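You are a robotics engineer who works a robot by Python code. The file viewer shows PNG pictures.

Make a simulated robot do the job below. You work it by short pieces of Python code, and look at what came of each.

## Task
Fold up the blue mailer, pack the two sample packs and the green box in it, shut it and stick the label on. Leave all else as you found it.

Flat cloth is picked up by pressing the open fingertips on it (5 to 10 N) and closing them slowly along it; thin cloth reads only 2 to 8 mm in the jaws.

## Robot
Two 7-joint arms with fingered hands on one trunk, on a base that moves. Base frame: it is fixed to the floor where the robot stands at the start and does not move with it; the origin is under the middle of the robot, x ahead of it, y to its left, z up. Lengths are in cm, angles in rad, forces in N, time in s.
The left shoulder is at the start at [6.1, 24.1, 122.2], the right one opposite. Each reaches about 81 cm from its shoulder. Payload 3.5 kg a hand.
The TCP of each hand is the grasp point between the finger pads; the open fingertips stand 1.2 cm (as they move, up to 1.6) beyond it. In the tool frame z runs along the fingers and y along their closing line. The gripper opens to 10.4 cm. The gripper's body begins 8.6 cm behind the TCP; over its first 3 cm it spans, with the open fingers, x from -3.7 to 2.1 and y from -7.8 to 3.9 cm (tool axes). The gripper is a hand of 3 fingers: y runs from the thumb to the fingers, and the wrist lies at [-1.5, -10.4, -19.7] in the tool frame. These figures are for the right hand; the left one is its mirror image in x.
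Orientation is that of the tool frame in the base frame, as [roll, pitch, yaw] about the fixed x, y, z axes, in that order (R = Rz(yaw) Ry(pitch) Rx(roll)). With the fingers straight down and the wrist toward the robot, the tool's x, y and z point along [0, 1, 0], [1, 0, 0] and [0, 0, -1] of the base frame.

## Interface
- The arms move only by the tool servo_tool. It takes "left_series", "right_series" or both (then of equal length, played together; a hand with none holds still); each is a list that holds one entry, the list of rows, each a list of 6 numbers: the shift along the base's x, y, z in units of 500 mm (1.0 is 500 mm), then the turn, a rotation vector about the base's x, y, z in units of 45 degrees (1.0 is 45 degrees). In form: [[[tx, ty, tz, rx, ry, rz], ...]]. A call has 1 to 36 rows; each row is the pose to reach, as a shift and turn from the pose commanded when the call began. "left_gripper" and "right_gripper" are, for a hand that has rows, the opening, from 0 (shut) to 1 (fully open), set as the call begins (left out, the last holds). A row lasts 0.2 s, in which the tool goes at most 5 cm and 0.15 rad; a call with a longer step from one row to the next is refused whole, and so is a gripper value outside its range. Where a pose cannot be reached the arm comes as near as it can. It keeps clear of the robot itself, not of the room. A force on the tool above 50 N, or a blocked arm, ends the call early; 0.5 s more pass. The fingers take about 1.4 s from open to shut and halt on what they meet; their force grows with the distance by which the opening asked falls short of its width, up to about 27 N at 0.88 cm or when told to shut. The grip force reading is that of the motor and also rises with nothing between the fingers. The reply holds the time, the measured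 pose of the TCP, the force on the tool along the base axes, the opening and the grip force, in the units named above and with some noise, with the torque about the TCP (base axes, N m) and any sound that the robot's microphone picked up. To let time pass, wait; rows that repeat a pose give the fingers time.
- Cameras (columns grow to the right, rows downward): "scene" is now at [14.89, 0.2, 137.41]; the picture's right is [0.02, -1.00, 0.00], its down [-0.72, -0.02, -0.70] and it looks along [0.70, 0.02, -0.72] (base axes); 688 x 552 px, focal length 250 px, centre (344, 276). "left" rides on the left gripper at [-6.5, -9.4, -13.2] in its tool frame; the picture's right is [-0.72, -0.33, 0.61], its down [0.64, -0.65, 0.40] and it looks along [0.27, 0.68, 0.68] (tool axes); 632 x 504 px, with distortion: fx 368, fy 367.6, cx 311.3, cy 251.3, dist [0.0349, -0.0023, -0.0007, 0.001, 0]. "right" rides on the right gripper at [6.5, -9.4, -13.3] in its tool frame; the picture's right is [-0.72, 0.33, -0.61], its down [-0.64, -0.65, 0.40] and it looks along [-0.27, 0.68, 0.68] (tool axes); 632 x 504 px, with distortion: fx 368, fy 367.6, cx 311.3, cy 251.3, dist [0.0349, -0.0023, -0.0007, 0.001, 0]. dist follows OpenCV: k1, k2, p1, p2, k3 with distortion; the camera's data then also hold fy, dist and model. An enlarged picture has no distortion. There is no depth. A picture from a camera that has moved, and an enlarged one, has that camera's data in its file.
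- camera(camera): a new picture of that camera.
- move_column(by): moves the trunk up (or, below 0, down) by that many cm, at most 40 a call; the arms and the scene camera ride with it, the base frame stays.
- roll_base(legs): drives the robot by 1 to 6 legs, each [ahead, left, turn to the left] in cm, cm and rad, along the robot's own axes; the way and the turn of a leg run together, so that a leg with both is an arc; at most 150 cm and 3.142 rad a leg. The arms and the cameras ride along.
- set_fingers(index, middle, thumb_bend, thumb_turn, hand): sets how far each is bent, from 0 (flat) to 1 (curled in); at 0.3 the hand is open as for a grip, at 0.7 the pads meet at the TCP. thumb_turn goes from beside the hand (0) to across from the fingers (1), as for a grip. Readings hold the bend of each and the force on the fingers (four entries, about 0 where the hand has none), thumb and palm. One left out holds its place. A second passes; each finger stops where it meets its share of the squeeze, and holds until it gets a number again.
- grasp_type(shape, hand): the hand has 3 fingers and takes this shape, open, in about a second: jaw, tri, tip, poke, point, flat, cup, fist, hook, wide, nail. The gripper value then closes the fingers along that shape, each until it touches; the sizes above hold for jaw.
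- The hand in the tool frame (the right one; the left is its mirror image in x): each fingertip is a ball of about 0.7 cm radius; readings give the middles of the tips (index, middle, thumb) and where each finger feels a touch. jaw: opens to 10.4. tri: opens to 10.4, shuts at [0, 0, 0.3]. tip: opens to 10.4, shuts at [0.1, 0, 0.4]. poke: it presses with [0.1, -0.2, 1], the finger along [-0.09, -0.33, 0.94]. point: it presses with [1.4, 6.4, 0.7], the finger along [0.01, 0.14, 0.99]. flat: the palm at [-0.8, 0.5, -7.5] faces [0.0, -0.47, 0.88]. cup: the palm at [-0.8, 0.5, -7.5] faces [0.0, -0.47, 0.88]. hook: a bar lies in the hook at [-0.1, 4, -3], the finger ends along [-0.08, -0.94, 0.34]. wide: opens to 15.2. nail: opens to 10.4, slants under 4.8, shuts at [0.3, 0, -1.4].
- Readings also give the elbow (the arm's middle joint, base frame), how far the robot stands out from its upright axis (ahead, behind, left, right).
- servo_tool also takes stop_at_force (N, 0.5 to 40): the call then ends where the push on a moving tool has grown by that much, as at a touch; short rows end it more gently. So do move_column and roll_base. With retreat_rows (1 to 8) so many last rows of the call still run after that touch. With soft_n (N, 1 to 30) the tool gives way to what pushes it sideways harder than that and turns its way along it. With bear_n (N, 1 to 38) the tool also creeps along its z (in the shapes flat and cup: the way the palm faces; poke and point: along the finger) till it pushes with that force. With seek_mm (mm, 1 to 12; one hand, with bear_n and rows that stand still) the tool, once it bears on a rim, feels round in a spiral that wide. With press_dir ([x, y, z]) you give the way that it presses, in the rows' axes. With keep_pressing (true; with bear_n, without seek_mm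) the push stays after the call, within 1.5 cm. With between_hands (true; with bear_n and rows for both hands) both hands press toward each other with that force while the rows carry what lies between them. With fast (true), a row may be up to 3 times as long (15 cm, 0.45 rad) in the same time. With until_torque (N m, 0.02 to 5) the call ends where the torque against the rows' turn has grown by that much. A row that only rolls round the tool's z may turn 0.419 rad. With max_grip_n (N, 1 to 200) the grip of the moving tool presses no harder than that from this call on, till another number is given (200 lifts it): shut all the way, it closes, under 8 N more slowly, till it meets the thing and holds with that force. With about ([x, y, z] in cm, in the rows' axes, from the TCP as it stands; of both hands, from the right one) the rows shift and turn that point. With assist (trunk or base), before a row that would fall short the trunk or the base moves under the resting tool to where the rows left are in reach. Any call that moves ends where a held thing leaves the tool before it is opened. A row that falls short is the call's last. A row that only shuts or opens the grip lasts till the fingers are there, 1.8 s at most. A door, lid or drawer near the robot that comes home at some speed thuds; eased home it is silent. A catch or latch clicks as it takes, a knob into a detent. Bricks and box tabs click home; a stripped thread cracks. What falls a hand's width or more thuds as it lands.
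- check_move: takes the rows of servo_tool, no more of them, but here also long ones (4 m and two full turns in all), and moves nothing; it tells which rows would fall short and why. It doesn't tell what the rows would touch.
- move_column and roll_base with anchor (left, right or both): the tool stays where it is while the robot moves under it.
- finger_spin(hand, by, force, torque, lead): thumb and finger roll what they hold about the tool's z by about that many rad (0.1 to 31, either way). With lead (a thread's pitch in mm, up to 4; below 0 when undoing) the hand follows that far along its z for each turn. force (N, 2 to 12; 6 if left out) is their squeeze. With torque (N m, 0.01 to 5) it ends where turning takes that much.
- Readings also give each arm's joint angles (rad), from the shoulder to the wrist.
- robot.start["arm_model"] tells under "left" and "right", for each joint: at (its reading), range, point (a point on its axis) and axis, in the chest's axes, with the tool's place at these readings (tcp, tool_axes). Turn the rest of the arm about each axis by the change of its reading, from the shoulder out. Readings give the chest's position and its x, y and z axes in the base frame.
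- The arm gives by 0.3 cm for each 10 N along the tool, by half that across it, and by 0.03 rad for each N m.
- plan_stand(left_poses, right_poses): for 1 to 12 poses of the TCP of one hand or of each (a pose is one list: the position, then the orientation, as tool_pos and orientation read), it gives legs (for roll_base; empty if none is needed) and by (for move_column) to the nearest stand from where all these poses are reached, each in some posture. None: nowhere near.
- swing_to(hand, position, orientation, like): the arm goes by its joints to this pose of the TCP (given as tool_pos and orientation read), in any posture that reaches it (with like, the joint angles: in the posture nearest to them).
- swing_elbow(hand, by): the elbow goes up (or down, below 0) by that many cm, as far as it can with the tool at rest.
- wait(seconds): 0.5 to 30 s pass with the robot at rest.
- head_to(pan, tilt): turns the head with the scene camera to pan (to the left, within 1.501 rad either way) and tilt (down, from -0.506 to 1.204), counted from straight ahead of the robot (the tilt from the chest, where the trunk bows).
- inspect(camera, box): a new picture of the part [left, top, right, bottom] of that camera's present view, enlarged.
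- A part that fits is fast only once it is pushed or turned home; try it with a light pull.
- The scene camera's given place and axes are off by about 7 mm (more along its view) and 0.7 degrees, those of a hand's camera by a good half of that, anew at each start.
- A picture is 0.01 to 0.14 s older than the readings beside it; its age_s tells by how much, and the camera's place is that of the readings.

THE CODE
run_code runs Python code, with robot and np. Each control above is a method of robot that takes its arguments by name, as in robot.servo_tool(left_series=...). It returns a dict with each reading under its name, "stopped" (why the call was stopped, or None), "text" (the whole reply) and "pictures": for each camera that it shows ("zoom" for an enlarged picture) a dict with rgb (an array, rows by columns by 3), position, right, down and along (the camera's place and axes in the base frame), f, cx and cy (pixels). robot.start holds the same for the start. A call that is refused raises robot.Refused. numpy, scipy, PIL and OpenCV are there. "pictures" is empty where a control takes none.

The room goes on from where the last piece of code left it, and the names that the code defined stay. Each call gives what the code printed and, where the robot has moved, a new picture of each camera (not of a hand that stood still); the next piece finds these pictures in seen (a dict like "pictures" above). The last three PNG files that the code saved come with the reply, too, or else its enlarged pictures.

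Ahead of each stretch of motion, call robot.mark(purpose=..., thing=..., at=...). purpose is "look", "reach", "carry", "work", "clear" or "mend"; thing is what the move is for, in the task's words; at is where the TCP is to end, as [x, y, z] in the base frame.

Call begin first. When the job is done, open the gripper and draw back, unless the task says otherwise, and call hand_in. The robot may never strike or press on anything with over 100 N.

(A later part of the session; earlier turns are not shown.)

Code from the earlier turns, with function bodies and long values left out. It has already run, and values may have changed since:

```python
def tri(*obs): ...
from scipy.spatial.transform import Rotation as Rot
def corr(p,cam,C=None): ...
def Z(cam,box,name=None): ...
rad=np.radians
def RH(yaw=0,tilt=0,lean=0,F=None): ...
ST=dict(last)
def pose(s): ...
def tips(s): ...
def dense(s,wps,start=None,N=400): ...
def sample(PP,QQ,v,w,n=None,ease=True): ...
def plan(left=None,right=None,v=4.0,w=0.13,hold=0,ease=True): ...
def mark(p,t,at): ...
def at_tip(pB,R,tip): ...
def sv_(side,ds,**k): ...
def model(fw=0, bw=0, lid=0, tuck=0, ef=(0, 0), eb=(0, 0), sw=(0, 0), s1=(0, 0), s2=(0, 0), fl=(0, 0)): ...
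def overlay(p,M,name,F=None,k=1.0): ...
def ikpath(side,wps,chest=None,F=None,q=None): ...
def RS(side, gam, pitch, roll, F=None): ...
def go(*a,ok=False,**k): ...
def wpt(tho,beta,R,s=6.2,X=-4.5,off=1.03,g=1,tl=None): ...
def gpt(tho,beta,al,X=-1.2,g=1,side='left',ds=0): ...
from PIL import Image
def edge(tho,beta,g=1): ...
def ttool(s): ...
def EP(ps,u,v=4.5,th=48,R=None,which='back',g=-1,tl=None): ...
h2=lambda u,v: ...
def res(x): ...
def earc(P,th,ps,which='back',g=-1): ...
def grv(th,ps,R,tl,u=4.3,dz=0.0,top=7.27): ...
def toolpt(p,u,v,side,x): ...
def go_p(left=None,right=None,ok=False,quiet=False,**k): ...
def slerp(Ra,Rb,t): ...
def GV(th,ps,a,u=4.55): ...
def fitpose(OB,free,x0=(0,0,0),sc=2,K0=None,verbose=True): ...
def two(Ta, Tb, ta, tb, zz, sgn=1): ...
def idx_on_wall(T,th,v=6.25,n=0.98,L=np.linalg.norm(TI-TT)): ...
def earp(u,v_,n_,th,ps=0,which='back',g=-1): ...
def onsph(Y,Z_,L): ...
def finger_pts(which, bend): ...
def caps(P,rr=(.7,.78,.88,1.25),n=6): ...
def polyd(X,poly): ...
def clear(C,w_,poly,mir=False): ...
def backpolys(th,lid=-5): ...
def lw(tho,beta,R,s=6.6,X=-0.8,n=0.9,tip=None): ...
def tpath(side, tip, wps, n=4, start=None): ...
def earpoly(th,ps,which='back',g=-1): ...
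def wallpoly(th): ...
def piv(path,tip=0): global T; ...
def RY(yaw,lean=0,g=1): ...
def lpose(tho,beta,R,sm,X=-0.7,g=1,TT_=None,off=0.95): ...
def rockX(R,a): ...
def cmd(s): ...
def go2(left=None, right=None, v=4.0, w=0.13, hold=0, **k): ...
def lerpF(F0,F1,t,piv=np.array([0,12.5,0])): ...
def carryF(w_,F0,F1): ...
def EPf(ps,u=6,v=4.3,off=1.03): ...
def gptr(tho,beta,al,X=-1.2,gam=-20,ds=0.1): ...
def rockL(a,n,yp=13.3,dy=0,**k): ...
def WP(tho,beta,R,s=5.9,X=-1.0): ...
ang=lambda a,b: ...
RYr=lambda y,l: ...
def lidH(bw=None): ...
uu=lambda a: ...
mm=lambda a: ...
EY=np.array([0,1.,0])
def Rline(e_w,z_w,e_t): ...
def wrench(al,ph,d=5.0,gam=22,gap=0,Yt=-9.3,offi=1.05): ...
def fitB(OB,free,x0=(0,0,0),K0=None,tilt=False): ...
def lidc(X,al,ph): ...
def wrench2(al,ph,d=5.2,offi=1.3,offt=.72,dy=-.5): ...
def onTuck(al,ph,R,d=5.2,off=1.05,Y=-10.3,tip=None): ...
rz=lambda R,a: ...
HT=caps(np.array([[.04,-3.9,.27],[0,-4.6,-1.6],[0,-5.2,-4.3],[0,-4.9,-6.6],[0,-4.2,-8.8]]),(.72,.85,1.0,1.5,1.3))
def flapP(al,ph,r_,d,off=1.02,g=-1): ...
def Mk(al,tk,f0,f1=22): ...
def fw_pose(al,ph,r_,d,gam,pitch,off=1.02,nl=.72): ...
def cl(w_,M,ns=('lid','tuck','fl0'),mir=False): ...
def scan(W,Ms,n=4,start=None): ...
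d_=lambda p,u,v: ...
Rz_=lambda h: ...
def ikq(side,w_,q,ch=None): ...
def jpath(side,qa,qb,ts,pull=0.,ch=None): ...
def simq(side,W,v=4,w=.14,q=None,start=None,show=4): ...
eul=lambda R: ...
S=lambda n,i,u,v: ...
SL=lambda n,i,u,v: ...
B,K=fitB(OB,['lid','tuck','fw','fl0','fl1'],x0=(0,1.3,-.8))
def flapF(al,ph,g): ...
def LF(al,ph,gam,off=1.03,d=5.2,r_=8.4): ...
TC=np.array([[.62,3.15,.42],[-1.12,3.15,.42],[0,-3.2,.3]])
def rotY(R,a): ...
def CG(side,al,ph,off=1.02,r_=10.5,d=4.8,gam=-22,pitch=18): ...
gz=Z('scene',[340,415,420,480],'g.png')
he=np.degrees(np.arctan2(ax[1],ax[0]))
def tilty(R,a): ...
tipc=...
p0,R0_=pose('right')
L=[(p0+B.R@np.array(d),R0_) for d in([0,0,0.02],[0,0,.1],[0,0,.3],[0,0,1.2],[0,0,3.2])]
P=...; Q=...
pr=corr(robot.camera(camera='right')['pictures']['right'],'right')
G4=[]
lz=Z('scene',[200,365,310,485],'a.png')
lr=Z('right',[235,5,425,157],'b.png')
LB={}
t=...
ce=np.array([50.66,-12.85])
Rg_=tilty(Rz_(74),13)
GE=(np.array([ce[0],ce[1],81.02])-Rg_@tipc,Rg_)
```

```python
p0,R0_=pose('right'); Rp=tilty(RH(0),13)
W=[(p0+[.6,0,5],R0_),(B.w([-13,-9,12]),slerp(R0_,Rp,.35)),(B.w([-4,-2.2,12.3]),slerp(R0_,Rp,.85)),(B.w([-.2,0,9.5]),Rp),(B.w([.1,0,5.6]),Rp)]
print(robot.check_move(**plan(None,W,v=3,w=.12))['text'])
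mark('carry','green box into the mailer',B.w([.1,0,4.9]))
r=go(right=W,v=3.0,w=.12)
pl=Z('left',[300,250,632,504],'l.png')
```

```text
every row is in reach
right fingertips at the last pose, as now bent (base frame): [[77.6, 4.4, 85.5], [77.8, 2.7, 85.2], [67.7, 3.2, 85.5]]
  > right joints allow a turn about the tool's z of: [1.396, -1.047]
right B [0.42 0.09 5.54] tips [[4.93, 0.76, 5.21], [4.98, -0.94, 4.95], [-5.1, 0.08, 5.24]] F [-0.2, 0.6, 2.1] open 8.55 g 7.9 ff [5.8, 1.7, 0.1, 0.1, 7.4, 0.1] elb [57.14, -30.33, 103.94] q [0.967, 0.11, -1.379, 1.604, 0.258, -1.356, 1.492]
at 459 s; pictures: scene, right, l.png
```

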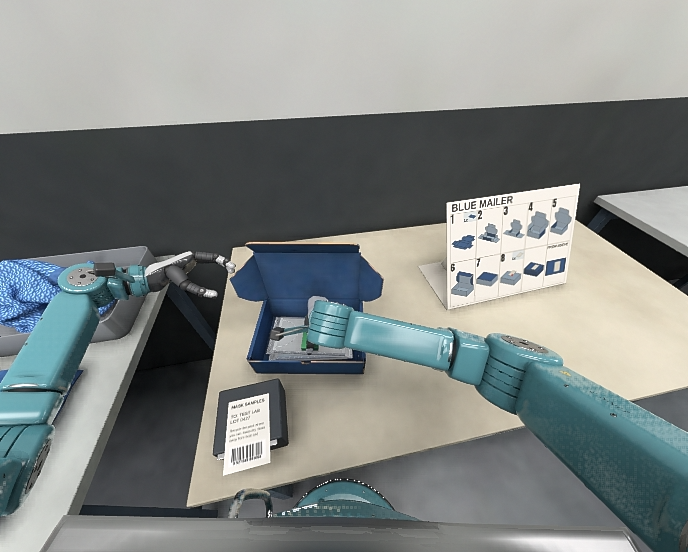

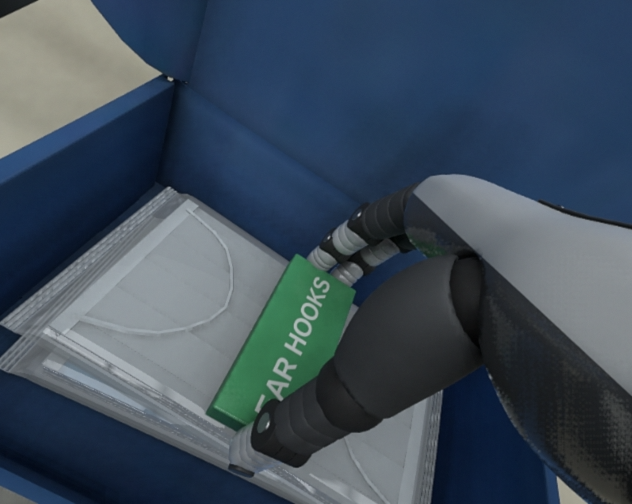

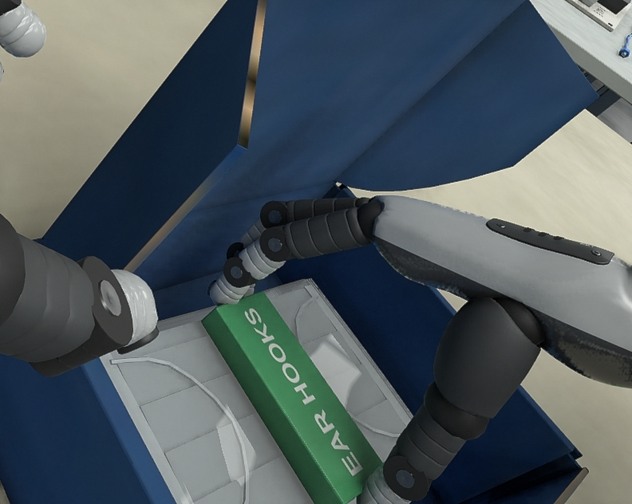

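```python
pr=corr(seen['right'],'right')
t=tri((pl,113,360),(pr,187,208)); print('pack top',B.b(t[0]).round(2),t[1])
t=tri((pl,215,303),(pr,297,255)); print('green top',B.b(t[0]).round(2),t[1])
al=K['lid']+K['bw']-90; print(al,K)
RW=at_tip(np.array([2.0,-20.3,18.0]),RS('right',-8,22,0),TC[2])
p0,R0_=pose('right')
W=[(B.w([0,0,9]),R0_),(B.w([-3.5,-3,13]),slerp(R0_,RW[1],.1)),(B.w([-6,-13,16]),slerp(R0_,RW[1],.5)),(B.w([-2.5,-21.5,17.5]),slerp(R0_,RW[1],.85)),RW]
q=simq('right',W,v=3.5,show=3)
T77=np.array([[.6,6.4,-.05],[-1.1,6.55,0],[0,-6.6,-.1]])
for w_ in W: print(B.b(w_[0]+T77@w_[1].T).round(1).tolist())
ikpath('right',[CG('right',al,47,gam=-12),CG('right',al,99),CG('right',28,99),CG('right',55,99)],q=q)
```

```text
pack top [4.08 8.19 4.2 ] [0.17, 0.17]
green top [4.45 1.87 5.51] [0.28, 0.28]
1.5 {'fw': 83.97912586321351, 'bw': 87, 'lid': 4.5, 'fl': [47, 50], 'eb': [90, 90], 'ef': [90, 90], 'sw': [90, 90], 's1': [90, 90], 's2': [90, 90], 'tuck': 36.736966936409026}
0 [0. 0. 7.] e 0.0 [ 0.99  0.11 -1.36  1.64  0.28 -1.4   1.49] elb [ 58. -30. 104.] d 44
3 [-4. -4. 14.] e 0.0 [ 0.95  0.35 -1.25  2.07  0.37 -1.48  1.54] elb [ 57. -38. 104.] d 35
6 [ -6. -13.  16.] e 0.0 [ 0.77  0.86 -1.06  2.3   0.57 -0.93  1.52] elb [ 49. -52. 107.] d 29
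9 [ -3. -21.  17.] e 0.0 [ 0.7   1.14 -1.    2.04  1.57 -0.33  0.71] elb [ 45. -57. 112.] d 35
12 [  5. -20.  18.] e 0.0 [ 0.7   0.84 -0.8   1.66  1.95 -0.54  0.29] elb [ 49. -51. 106.] d 43
max step 0.6
[[6.4, 0.6, 9.2], [6.6, -1.1, 8.8], [-6.6, -0.0, 9.1]]
[[2.9, -2.4, 13.2], [3.1, -4.0, 12.6], [-10.1, -3.1, 13.1]]
[[0.4, -12.1, 16.3], [0.6, -13.4, 15.2], [-12.6, -13.5, 16.2]]
[[3.8, -20.5, 18.0], [4.1, -21.3, 16.5], [-9.0, -22.4, 17.6]]
[[11.5, -19.1, 18.7], [11.8, -19.6, 17.1], [-1.3, -21.1, 18.1]]
tcp [  8.6 -15.3  18.4] err 0.0 0 q [ 0.79  0.62 -0.8   1.42  2.   -0.65  0.15] elb [-23. -48.  24.] wr [  2. -36.  23.] d 48
tcp [  6.4 -11.   18.3] err 0.0 0 q [ 0.84  0.52 -0.83  1.35  2.03 -0.78  0.08] elb [-21. -45.  24.] wr [  4. -33.  23.] d 49
tcp [  1.9 -11.   16.3] err 0.0 0 q [ 0.55  0.52 -0.65  1.57  2.01 -0.68 -0.43] elb [-27. -46.  20.] wr [ -2. -33.  19.] d 45
tcp [ -1.2 -11.   12.4] err 0.0 0 q [ 0.3   0.37 -0.43  1.55  2.09 -0.82 -1.17] elb [-33. -42.  15.] wr [ -6. -33.  13.] d 46
at 459 s; pictures: none, as the robot has not moved
```

```python
mark('clear','green box',B.w([-5,-4,13]))
L=[(p0+B.R@np.array(d),R0_) for d in([0,0,0.0],[0,0,.1],[0,0,.8],[-.1,0,2.6])]
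P,Q=sample(*dense('right',[(B.w([-.8,-.3,10.2]),R0_),(B.w([-4.5,-3.5,13.3]),slerp(R0_,RW[1],.12))],start=L[-1]),3.0,.13)
r=go_p(right=L+list(zip(P,Q.as_matrix())),right_gripper=0.72)
W=[(B.w([-6,-13,16]),slerp(R0_,RW[1],.5)),(B.w([-2.5,-21.5,17.5]),slerp(R0_,RW[1],.85)),RW]
LWp=at_tip(np.array([2.6,20.0,18.1]),RS('left',-10,20,0),TC[2])
print(robot.check_move(**plan([LWp],W,v=3.5))['text'])
mark('reach','side flaps of the lid',RW[0])
r=go(left=[LWp],right=W,v=3.5,left_gripper=0.47,right_gripper=0.325)
print(ttool('left').round(2),ttool('right').round(2))
ps=Z('scene',[210,210,430,400]); overlay(ps,model(**K),'s.png',k=2)
```

```text
> right joints allow a turn about the tool's z of: [1.571, -1.222]
right B [-4.61 -3.35 13.35] tips [[1.42, -2.49, 13.3], [1.62, -4.1, 12.68], [-10.71, -3.45, 13.32]] F [0.1, 0.2, -0.5] open 10.95 g 0.1 ff [0.0, 0.0, 0.0, 0.0, 0.1, 0.1] elb [56.95, -36.05, 104.39] q [0.955, 0.298, -1.276, 2.047, 0.333, -1.527, 1.543]
every row is in reach
left fingertips at the last pose, as now bent (base frame): [[81.5, 22.1, 98.7], [81.6, 22.7, 97.1], [73.3, 23.3, 98.2]]
right fingertips at the last pose, as now bent (base frame): [[85.1, -15.0, 98.8], [85.3, -15.5, 97.2], [73.1, -17.8, 98.3]]
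  > left joints allow a turn about the tool's z of: [0.873, -2.094]
  > right joints allow a turn about the tool's z of: [2.618, -1.396]
left B [ 5.71 19.59 17.98] tips [[8.8, 18.44, 18.39], [8.74, 19.09, 16.86], [2.49, 19.84, 17.88]] F [-0.1, 0.6, 0.5] open 4.8 g 0.1 ff [0.0, 0.0, 0.1, 0.1, 0.0, 0.1] elb [42.34, 35.7, 102.01] q [0.496, 0.649, -0.019, 1.281, 1.836, -1.278, 0.03]
right B [  5.26 -20.14  18.09] tips [[8.4, -19.13, 18.47], [8.31, -19.77, 16.88], [1.98, -20.29, 18.03]] F [0.3, 0.4, 0.2] open 4.92 g 0.1 ff [0.1, 0.1, 0.0, 0.1, 0.0, 0.0] elb [49.73, -51.98, 108.17] q [0.794, 0.885, -0.956, 1.646, 2.098, -0.471, 0.201]
[[-0.61  3.24  0.44]
 [ 1.05  3.08  0.37]
 [ 0.   -3.21  0.31]] [[ 0.57  3.25  0.37]
 [-1.14  3.08  0.39]
 [ 0.05 -3.27  0.31]]
at 465 s; pictures: scene, right, left, s.png
```

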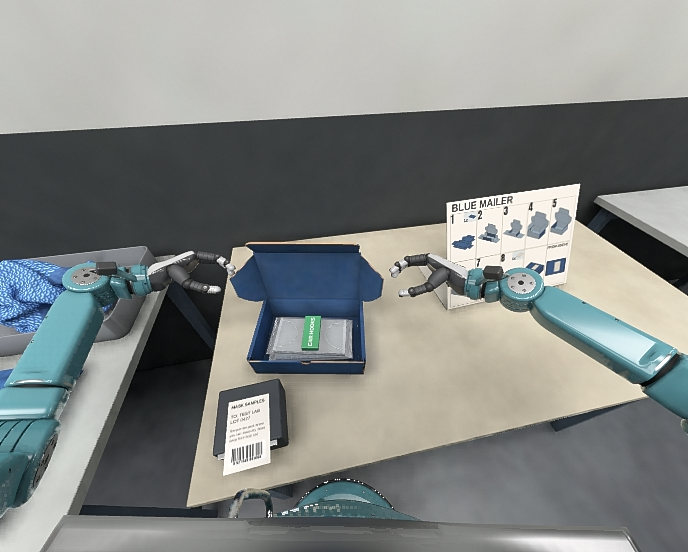

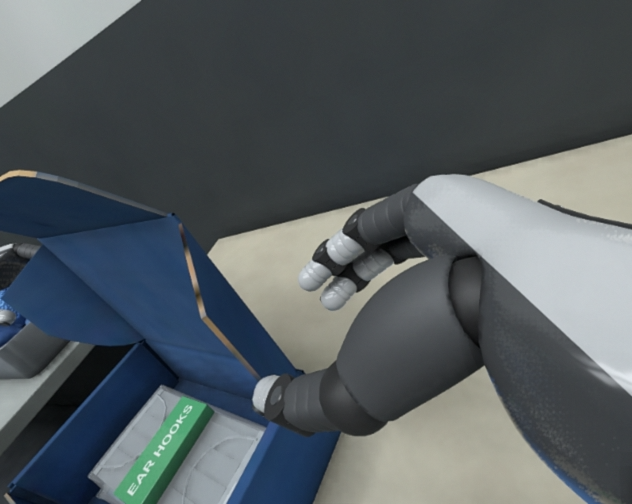

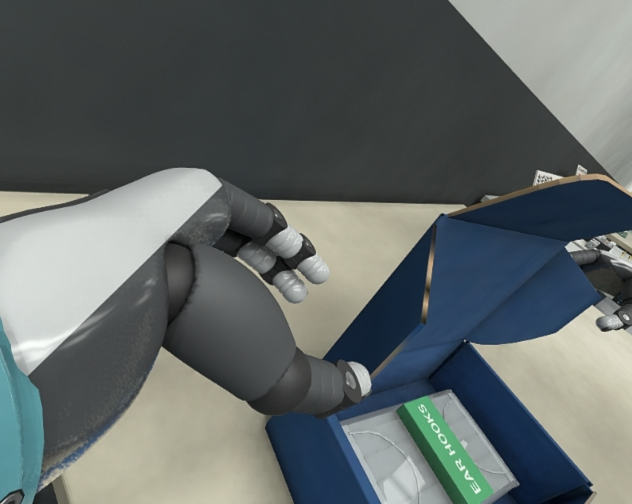

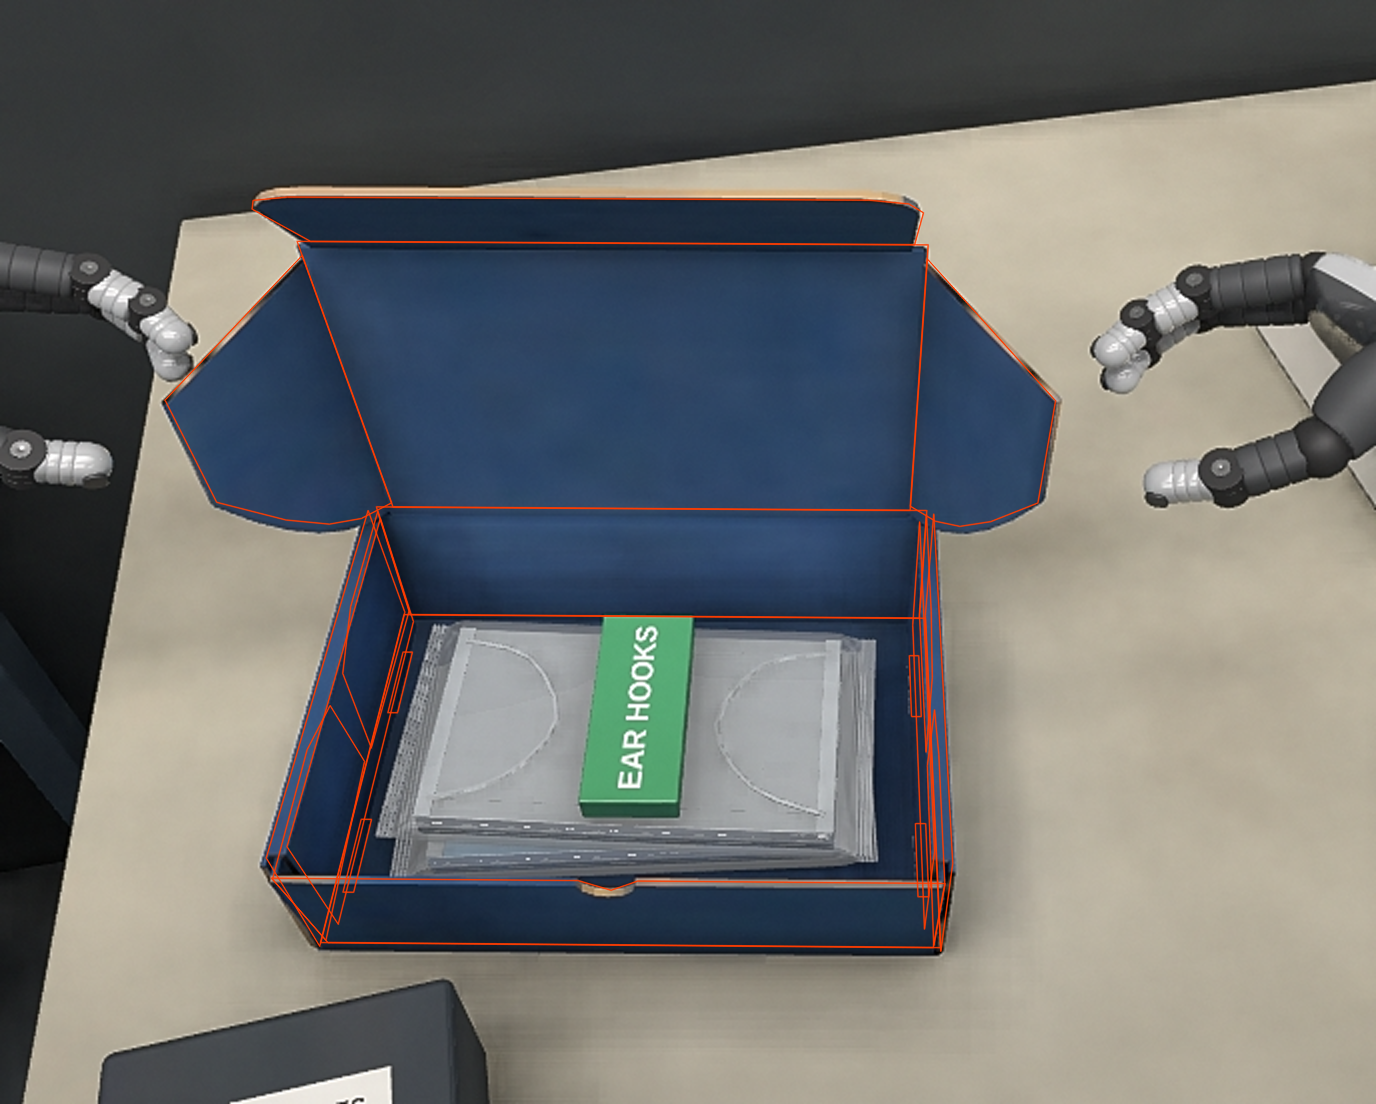

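```python
def WS(side):
    g=1 if side=='left' else -1
    return [at_tip(np.array([4.9,g*18.3,18.3]),RS(side,-11,19,0),TC[2]),CG(side,1.5,48,off=1.5,gam=-13),CG(side,2,64,gam=-16),CG(side,3,82,gam=-19),CG(side,4,100,gam=-21)]
print(robot.check_move(**plan(WS('left'),WS('right'),v=1.4))['text'])
mark('work','fold both side flaps of the lid in',WS('right')[-1][0])
r=go(left=WS('left'),right=WS('right'),v=1.4,ok=True); print(ST['left_touch'],ST['right_touch'])
K.update(lid=7,fl=[100,100])
ps=Z('scene',[210,210,430,400]); overlay(ps,model(**K),'s.png',k=2)
```

```text
every row is in reach
left fingertips at the last pose, as now bent (base frame): [[81.1, 13.0, 99.2], [81.3, 13.5, 97.6], [75.2, 15.2, 98.2]]
right fingertips at the last pose, as now bent (base frame): [[82.1, -5.6, 99.1], [82.4, -6.0, 97.5], [76.3, -8.5, 98.1]]
  > left joints allow a turn about the tool's z of: [0.698, -2.269]
  > right joints allow a turn about the tool's z of: [2.269, -1.047]
left B [ 5.97 10.99 18.31] tips [[8.73, 9.24, 18.96], [8.9, 9.83, 17.41], [2.75, 11.9, 18.01]] F [0.9, 2.0, 0.0] open 4.92 g 0.1 ff [0.0, 0.0, 0.0, 0.1, 2.4, 0.1] elb [46.37, 32.06, 101.53] q [0.618, 0.501, -0.138, 1.223, 1.812, -1.344, -0.058]
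right B [  5.94 -10.96  18.14] tips [[8.75, -9.32, 18.76], [8.88, -9.85, 17.13], [2.75, -11.92, 17.74]] F [0.1, -2.2, 0.3] open 4.96 g 0.1 ff [0.0, 0.0, 0.1, 0.0, 2.2, 0.0] elb [54.13, -44.52, 104.99] q [0.867, 0.581, -0.946, 1.401, 2.145, -0.667, 0.0]
[None, None, [-0.17, -2.96, 0.84]] [None, None, [0.2, -3.32, 1.17]]
at 468 s; pictures: scene, right, left, s.png
```

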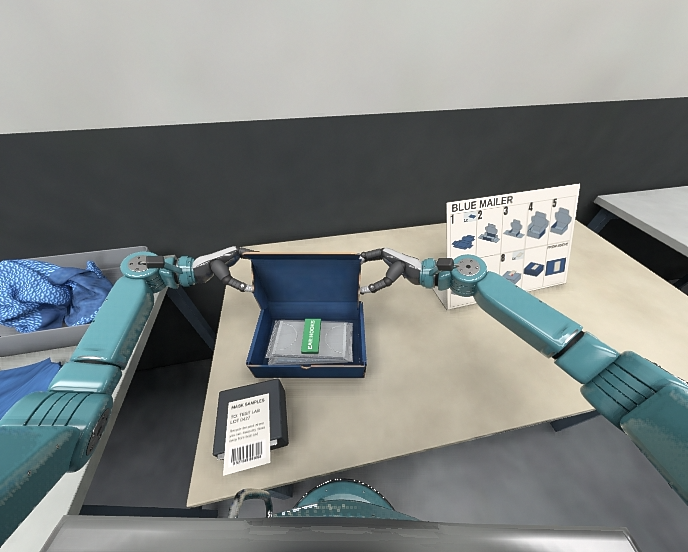

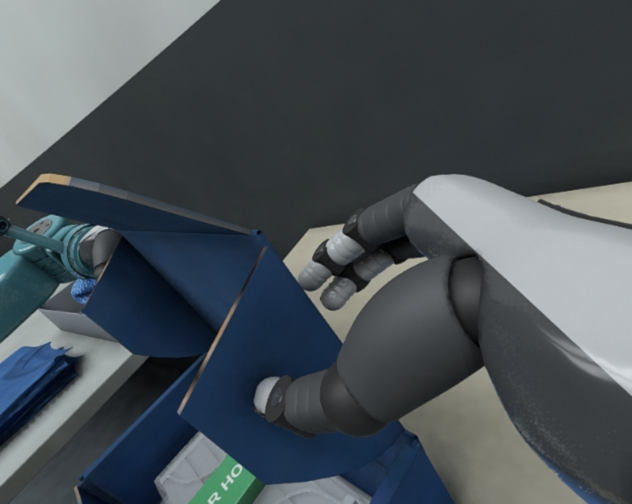

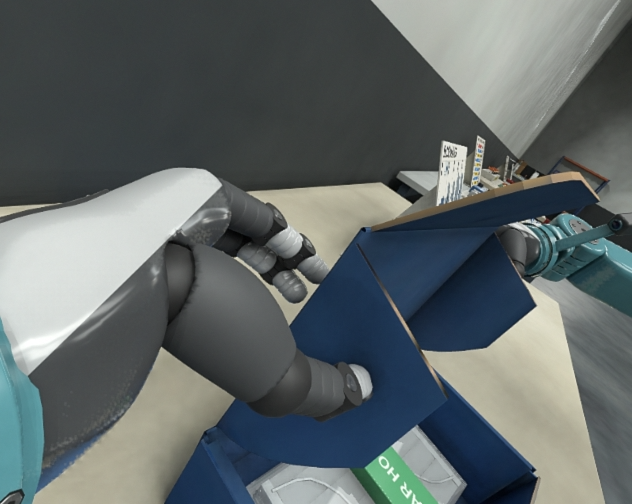

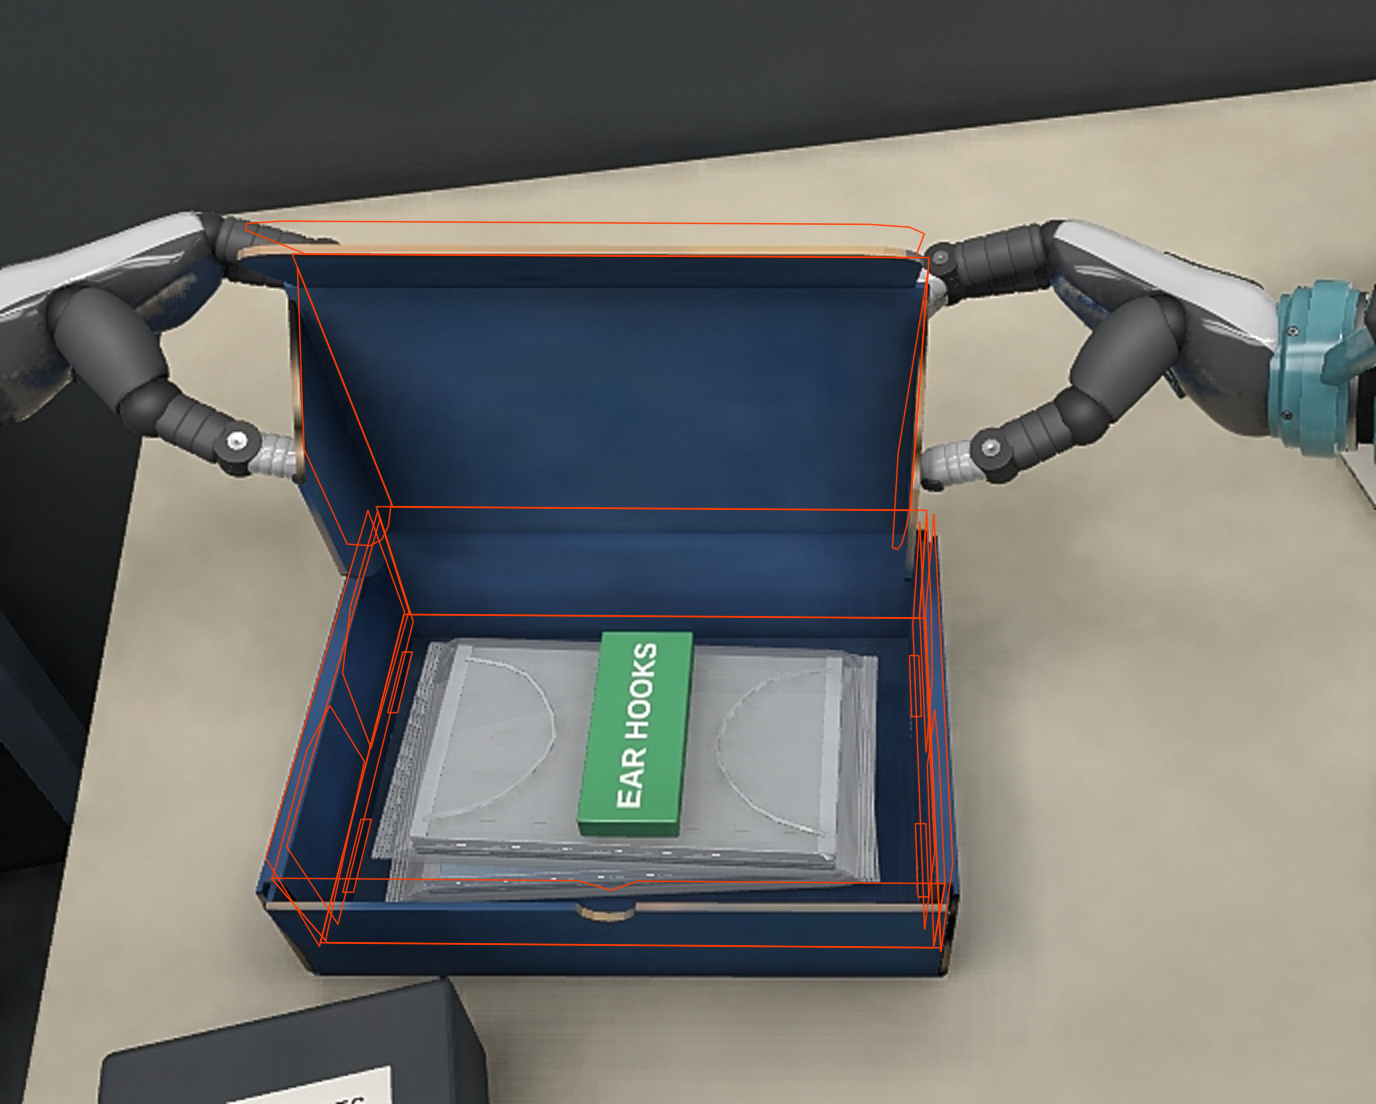

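```python
pr=corr(seen['right'],'right'); pl=corr(seen['left'],'left'); pr['hand']=pl['hand']=1
S=lambda n,i,u,v:(ps,n,i,*h2(u,v))
OB=[S('front',5,265,904),S('front',1,948,907),S('lid',1,921,286),S('lid',2,287,286),S('pt',(-8.35,12.7,-.2),314,973),S('pt',(-8.35,-12.7,-.2),946,974),S('tuck',4,270,257),S('tuck',3,870,257),S('fl0',4,910,578),S('fl1',4,345,575),S('back',1,925,532),
    (pr,'lid',1,259,231),(pr,'fl0',5,182,413),(pr,'fl1',5,83,303),(pr,'back',1,413,434),(pl,'lid',2,362,229),(pl,'fl1',5,444,399),(pl,'fl0',5,535,307),(pl,'back',2,213,427)]
B,K=fitB(OB,['lid','tuck','fw','fl0','fl1'],x0=(-1.2,0,0))
al=K['lid']+K['bw']-90
for s in('left','right'):
    X=B.b(tips(s))-lidH(); print(s,'r',(X@uu(al)).round(2),'n',(X@mm(al)).round(2),'Y',X[:,1].round(2))
print(al,B.b(LB['disp far R']))
```

```text
shift [-0.89 -0.03  0.32] tilt -0.0 {'lid': 8.4, 'tuck': 37.3, 'fw': 83.5, 'fl0': 94.5, 'fl1': 101.1} res [0.4, 0.3, 5.3, 4.5, 0.9, 1.6, 0.3, 0.3, 2.8, 3.2, 4.0, 2.8, 2.9, 3.7, 2.5, 1.5, 0.4, 0.5, 4.9]
left r [11.01  9.45 10.62] n [-2.2  -2.23  3.83] Y [ 9.22  9.81 11.92]
right r [10.82  9.19 10.36] n [-2.1  -2.08  3.99] Y [ -9.34  -9.87 -11.9 ]
5.353408253594182 [-11.67   5.4    7.19]
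at 468 s; pictures: none, as the robot has not moved
```

```python
st={s:(B.b(tips(s)[2]),pose(s)[1],ttool(s)[2]) for s in('left','right')}
def arcP(s,da,t):
    X,R,tp=st[s]; H=lidH(); v=X-H; Y=v[1]; v=v*[1,0,1]
    v=Rot.from_euler('y',-rad(da)).as_matrix()@v; v*=1-0.2*min(1,da/8)/np.linalg.norm(v)
    dy=(0.3 if s=='right' else -0.05)*min(1,da/6)
    return at_tip(H+v+EY*(Y+dy)+np.array([.4*t,0,0]),rotY(R,da*.75),tp)
das=np.linspace(0,53,10)[1:]
WA={s:[arcP(s,a,a/53) for a in das] for s in st}
print(robot.check_move(**plan(WA['left'],WA['right'],v=1.2,w=.08))['text'])
mark('work','shut the lid, its side flaps inside the walls',WA['right'][-1][0])
r=go(left=WA['left'][:5],right=WA['right'][:5],v=1.2,w=.08,ok=True); print(ST['left_touch'],ST['right_touch'])
K.update(lid=K['lid']+das[4],fl=[99,99])
ps=Z('scene',[210,230,430,400]); overlay(ps,model(**K),'s.png',k=2)
```

```text
every row is in reach
left fingertips at the last pose, as now bent (base frame): [[73.5, 12.5, 94.9], [74.6, 13.1, 93.8], [69.4, 14.9, 90.3]]
right fingertips at the last pose, as now bent (base frame): [[74.6, -5.7, 94.7], [75.9, -6.1, 93.7], [70.9, -8.5, 90.1]]
  > left joints allow a turn about the tool's z of: [1.047, -3.142]
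  > right joints allow a turn about the tool's z of: [0.175, -1.396]
left B [ 2.56 10.86 15.63] tips [[4.86, 9.2, 17.24], [5.61, 9.69, 15.9], [-0.32, 11.78, 14.14]] F [0.2, 2.3, 1.6] open 4.92 g 0.2 ff [0.9, 0.0, 0.0, 0.0, 1.6, 0.1] elb [40.6, 30.64, 97.84] q [0.368, 0.457, 0.012, 1.419, 1.869, -1.285, -0.464]
right B [  2.44 -10.86  15.53] tips [[4.88, -9.22, 17.12], [5.56, -9.77, 15.72], [-0.35, -11.72, 14.07]] F [0.3, -0.5, 2.1] open 5.04 g 0.1 ff [1.7, 0.1, 0.0, 0.1, 1.5, 0.0] elb [48.5, -44.75, 100.68] q [0.579, 0.569, -0.75, 1.569, 2.124, -0.59, -0.483]
[[-0.68, 2.65, 0.61], None, [-0.21, -2.93, 0.78]] [[0.7, 2.81, 0.56], None, [0.19, -3.08, 0.87]]
at 469 s; pictures: scene, right, left, s.png
```

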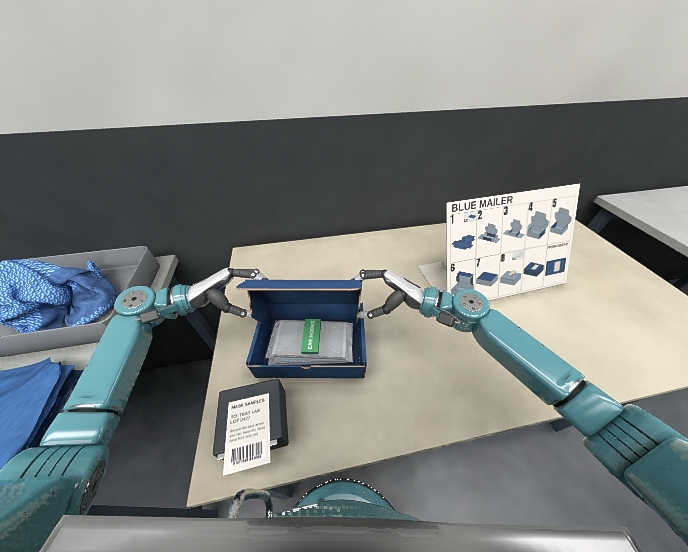

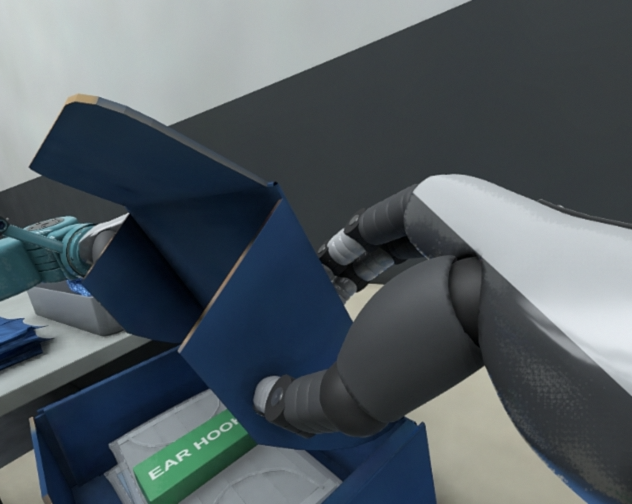

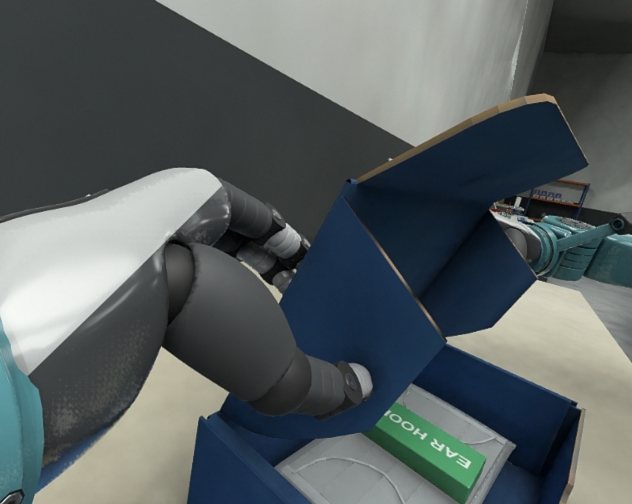

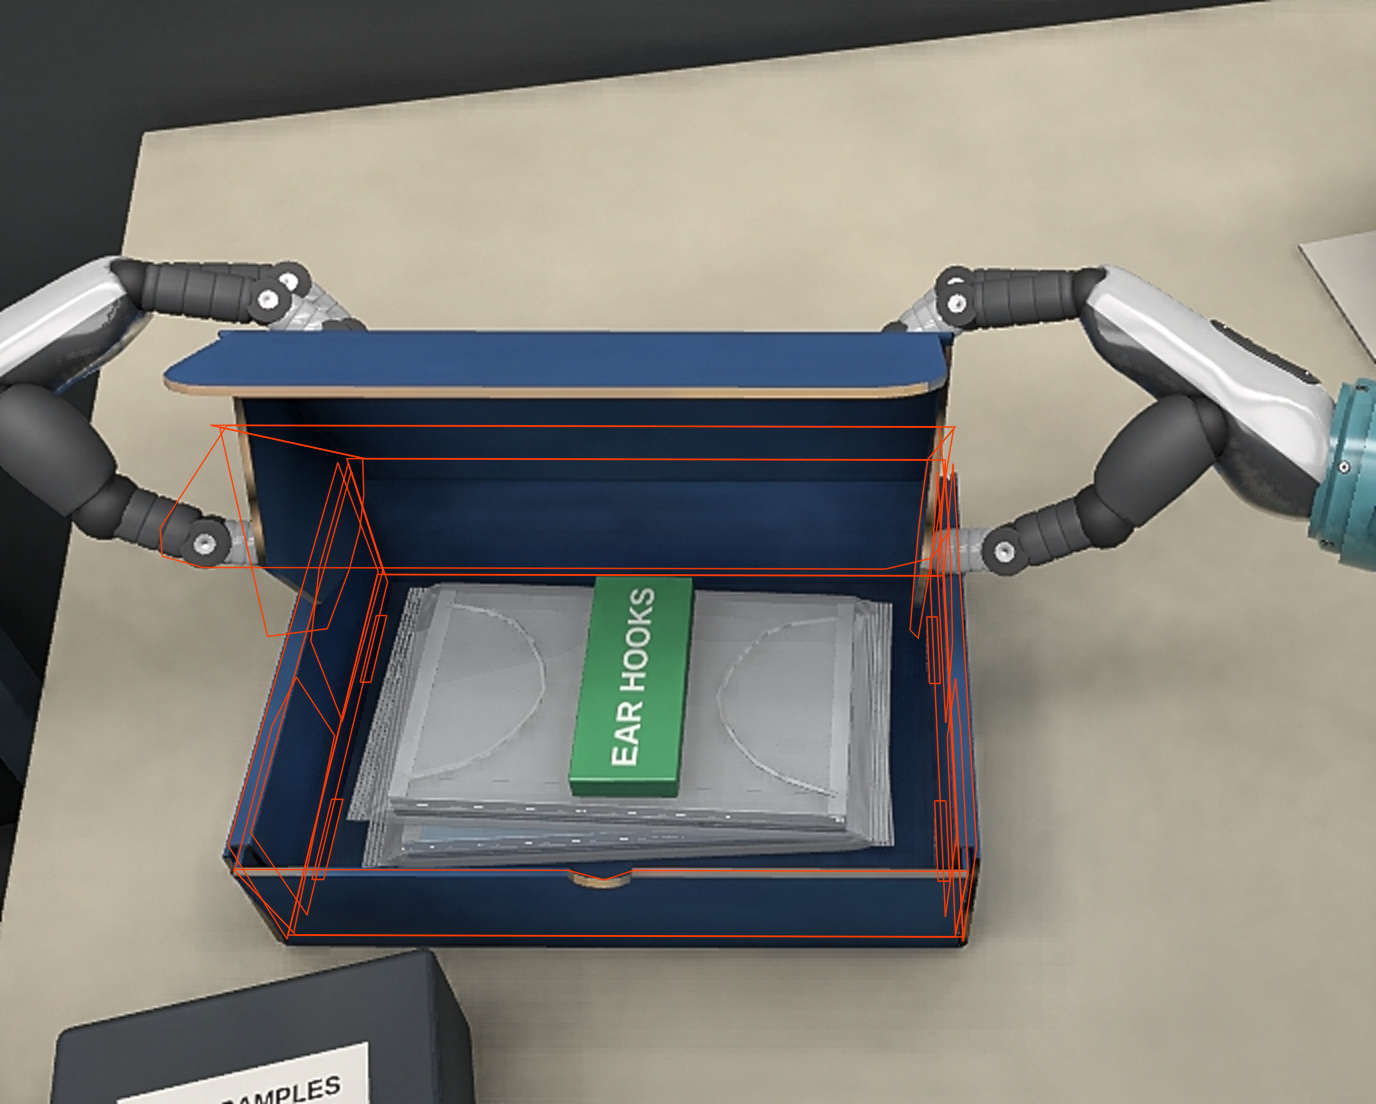

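```python
a=Z('right',[260,370,460,504],'r.png'); b=Z('left',[170,360,370,504],'l.png')
pr=corr(seen['right'],'right'); pl=corr(seen['left'],'left'); pr['hand']=pl['hand']=1
S=lambda n,i,u,v:(ps,n,i,*h2(u,v))
OB=[S('front',5,234,872),S('front',1,968,874),S('lid',1,952,336),S('lid',2,220,337),S('pt',(-8.35,12.7,-.2),288,944),S('pt',(-8.35,-12.7,-.2),965,946),S('tuck',4,205,397),S('tuck',3,885,397),S('fl0',4,917,605),S('fl1',4,320,604),
    (pr,'lid',1,275,186),(pr,'fl0',5,182,350),(pr,'fl1',5,88,274),(pr,'back',1,404,419),(pl,'lid',2,352,183),(pl,'fl1',5,445,342),(pl,'fl0',5,538,278),(pl,'back',2,219,413)]
B2,K2=fitB(OB,['bw','lid','tuck','fw','fl0','fl1'])
```

```text
shift [-0.03 -0.05  0.01] tilt -0.0 {'bw': 92.3, 'lid': 19.6, 'tuck': 35.1, 'fw': 82.9, 'fl0': 97.5, 'fl1': 101.0} res [0.1, 0.7, 2.1, 2.7, 0.1, 0.6, 2.1, 1.3, 1.9, 2.9, 3.2, 2.4, 4.9, 5.7, 1.4, 2.1, 1.5, 5.3]
at 469 s; pictures: r.png, l.png
```

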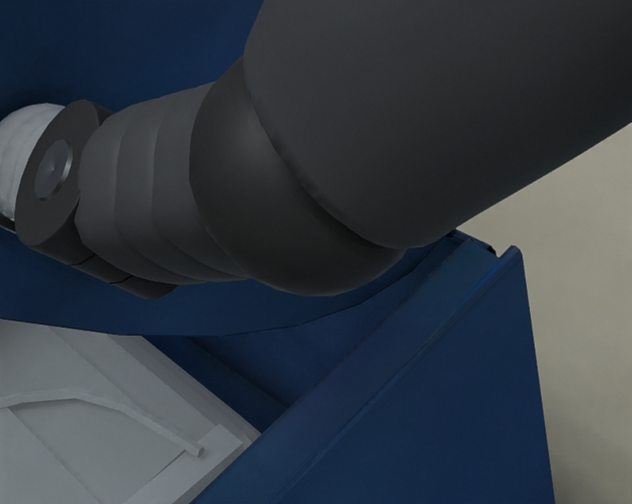

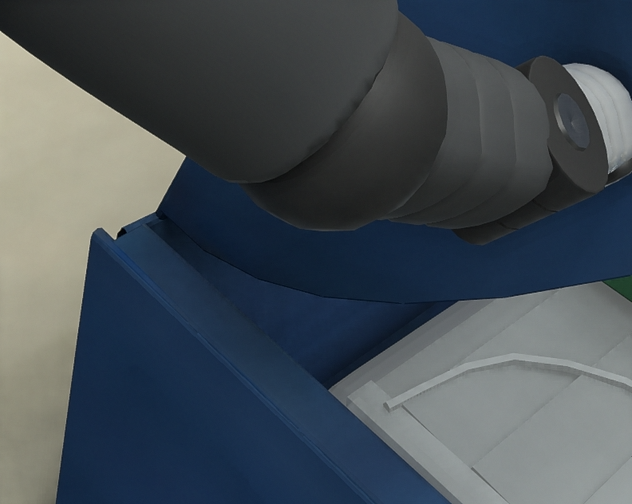

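```python
B,K=B2,K2; al=K['lid']+K['bw']-90
for s in('left','right'):
    X=B.b(tips(s))-lidH(); print(s,'r',(X@uu(al)).round(2),'n',(X@mm(al)).round(2),'Y',X[:,1].round(2))
st={s:(B.b(tips(s)[0]),pose(s)[1],ttool(s)) for s in('left','right')}
def arcP(s,da):
    X,R,tp=st[s]; H=lidH(); v=X-H
    return at_tip(H+Rot.from_euler('y',-rad(da)).as_matrix()@v,rotY(R,da*.8),tp[0])
das=np.linspace(0,27,6)[1:]
WA={s:[arcP(s,a) for a in das] for s in st}
for s in st: print(B.b(WA[s][-1][0]+st[s][2]@WA[s][-1][1].T).round(1).tolist(), B.b(WA[s][-1][0]+(HT[:,:3]*[-1 if s=='left' else 1,1,1])@WA[s][-1][1].T)[::6].round(1).tolist())
```

```text
left r [9.84 8.32 8.9 ] n [-0.85 -1.04  5.11] Y [ 9.25  9.74 11.83]
right r [9.73 8.17 8.85] n [-0.83 -0.93  5.16] Y [ -9.18  -9.72 -11.67]
[[0.9, 9.2, 14.9], [2.1, 9.7, 13.9], [-2.8, 11.8, 10.1]] [[-3.1, 12.1, 9.8], [-3.5, 14.0, 10.1], [-3.8, 16.6, 11.0], [-3.6, 18.6, 12.2], [-3.2, 20.2, 13.8]]
[[1.0, -9.2, 14.8], [2.1, -9.7, 13.7], [-2.8, -11.7, 10.0]] [[-3.2, -11.9, 9.6], [-3.6, -13.8, 10.0], [-4.0, -16.5, 10.8], [-3.8, -18.4, 12.0], [-3.4, -20.1, 13.5]]
at 469 s; pictures: none, as the robot has not moved
```

```python
das=np.linspace(0,30,7)[1:]; WA={s:[arcP(s,a) for a in das] for s in st}
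mark('work','shut the lid, its side flaps inside the walls',WA['right'][-1][0])
r=go(left=WA['left'],right=WA['right'],v=1.1,w=.08,ok=True); print(ST['left_touch'],ST['right_touch'])
K.update(lid=K['lid']+30)
ps=Z('scene',[210,260,430,420]); overlay(ps,model(**K),'s.png',k=2)
```

```text
> left joints allow a turn about the tool's z of: [1.92, -3.84]
  > right joints allow a turn about the tool's z of: [0.524, -2.269]
left B [-0.9  10.94 12.14] tips [[0.47, 9.24, 14.54], [1.77, 9.78, 13.63], [-2.73, 11.93, 9.63]] F [1.1, 1.3, 1.4] open 4.85 g 0.1 ff [1.9, 0.0, 0.0, 0.0, 1.6, 0.0] elb [36.84, 28.18, 95.63] q [0.216, 0.351, 0.143, 1.422, 1.955, -1.361, -1.021]
right B [ -0.8  -10.69  12.04] tips [[0.63, -9.06, 14.41], [1.96, -9.59, 13.49], [-2.74, -11.55, 9.56]] F [0.2, -1.8, 2.2] open 4.95 g 0.1 ff [2.5, 0.0, 0.1, 0.0, 1.4, 0.0] elb [42.59, -41.98, 96.27] q [0.314, 0.428, -0.511, 1.555, 2.183, -0.742, -1.145]
[[-0.68, 2.59, 0.54], None, [-0.07, -2.9, 0.85]] [[0.69, 2.55, 0.49], None, [0.25, -3.0, 0.93]]
at 471 s; pictures: scene, right, left, s.png
```

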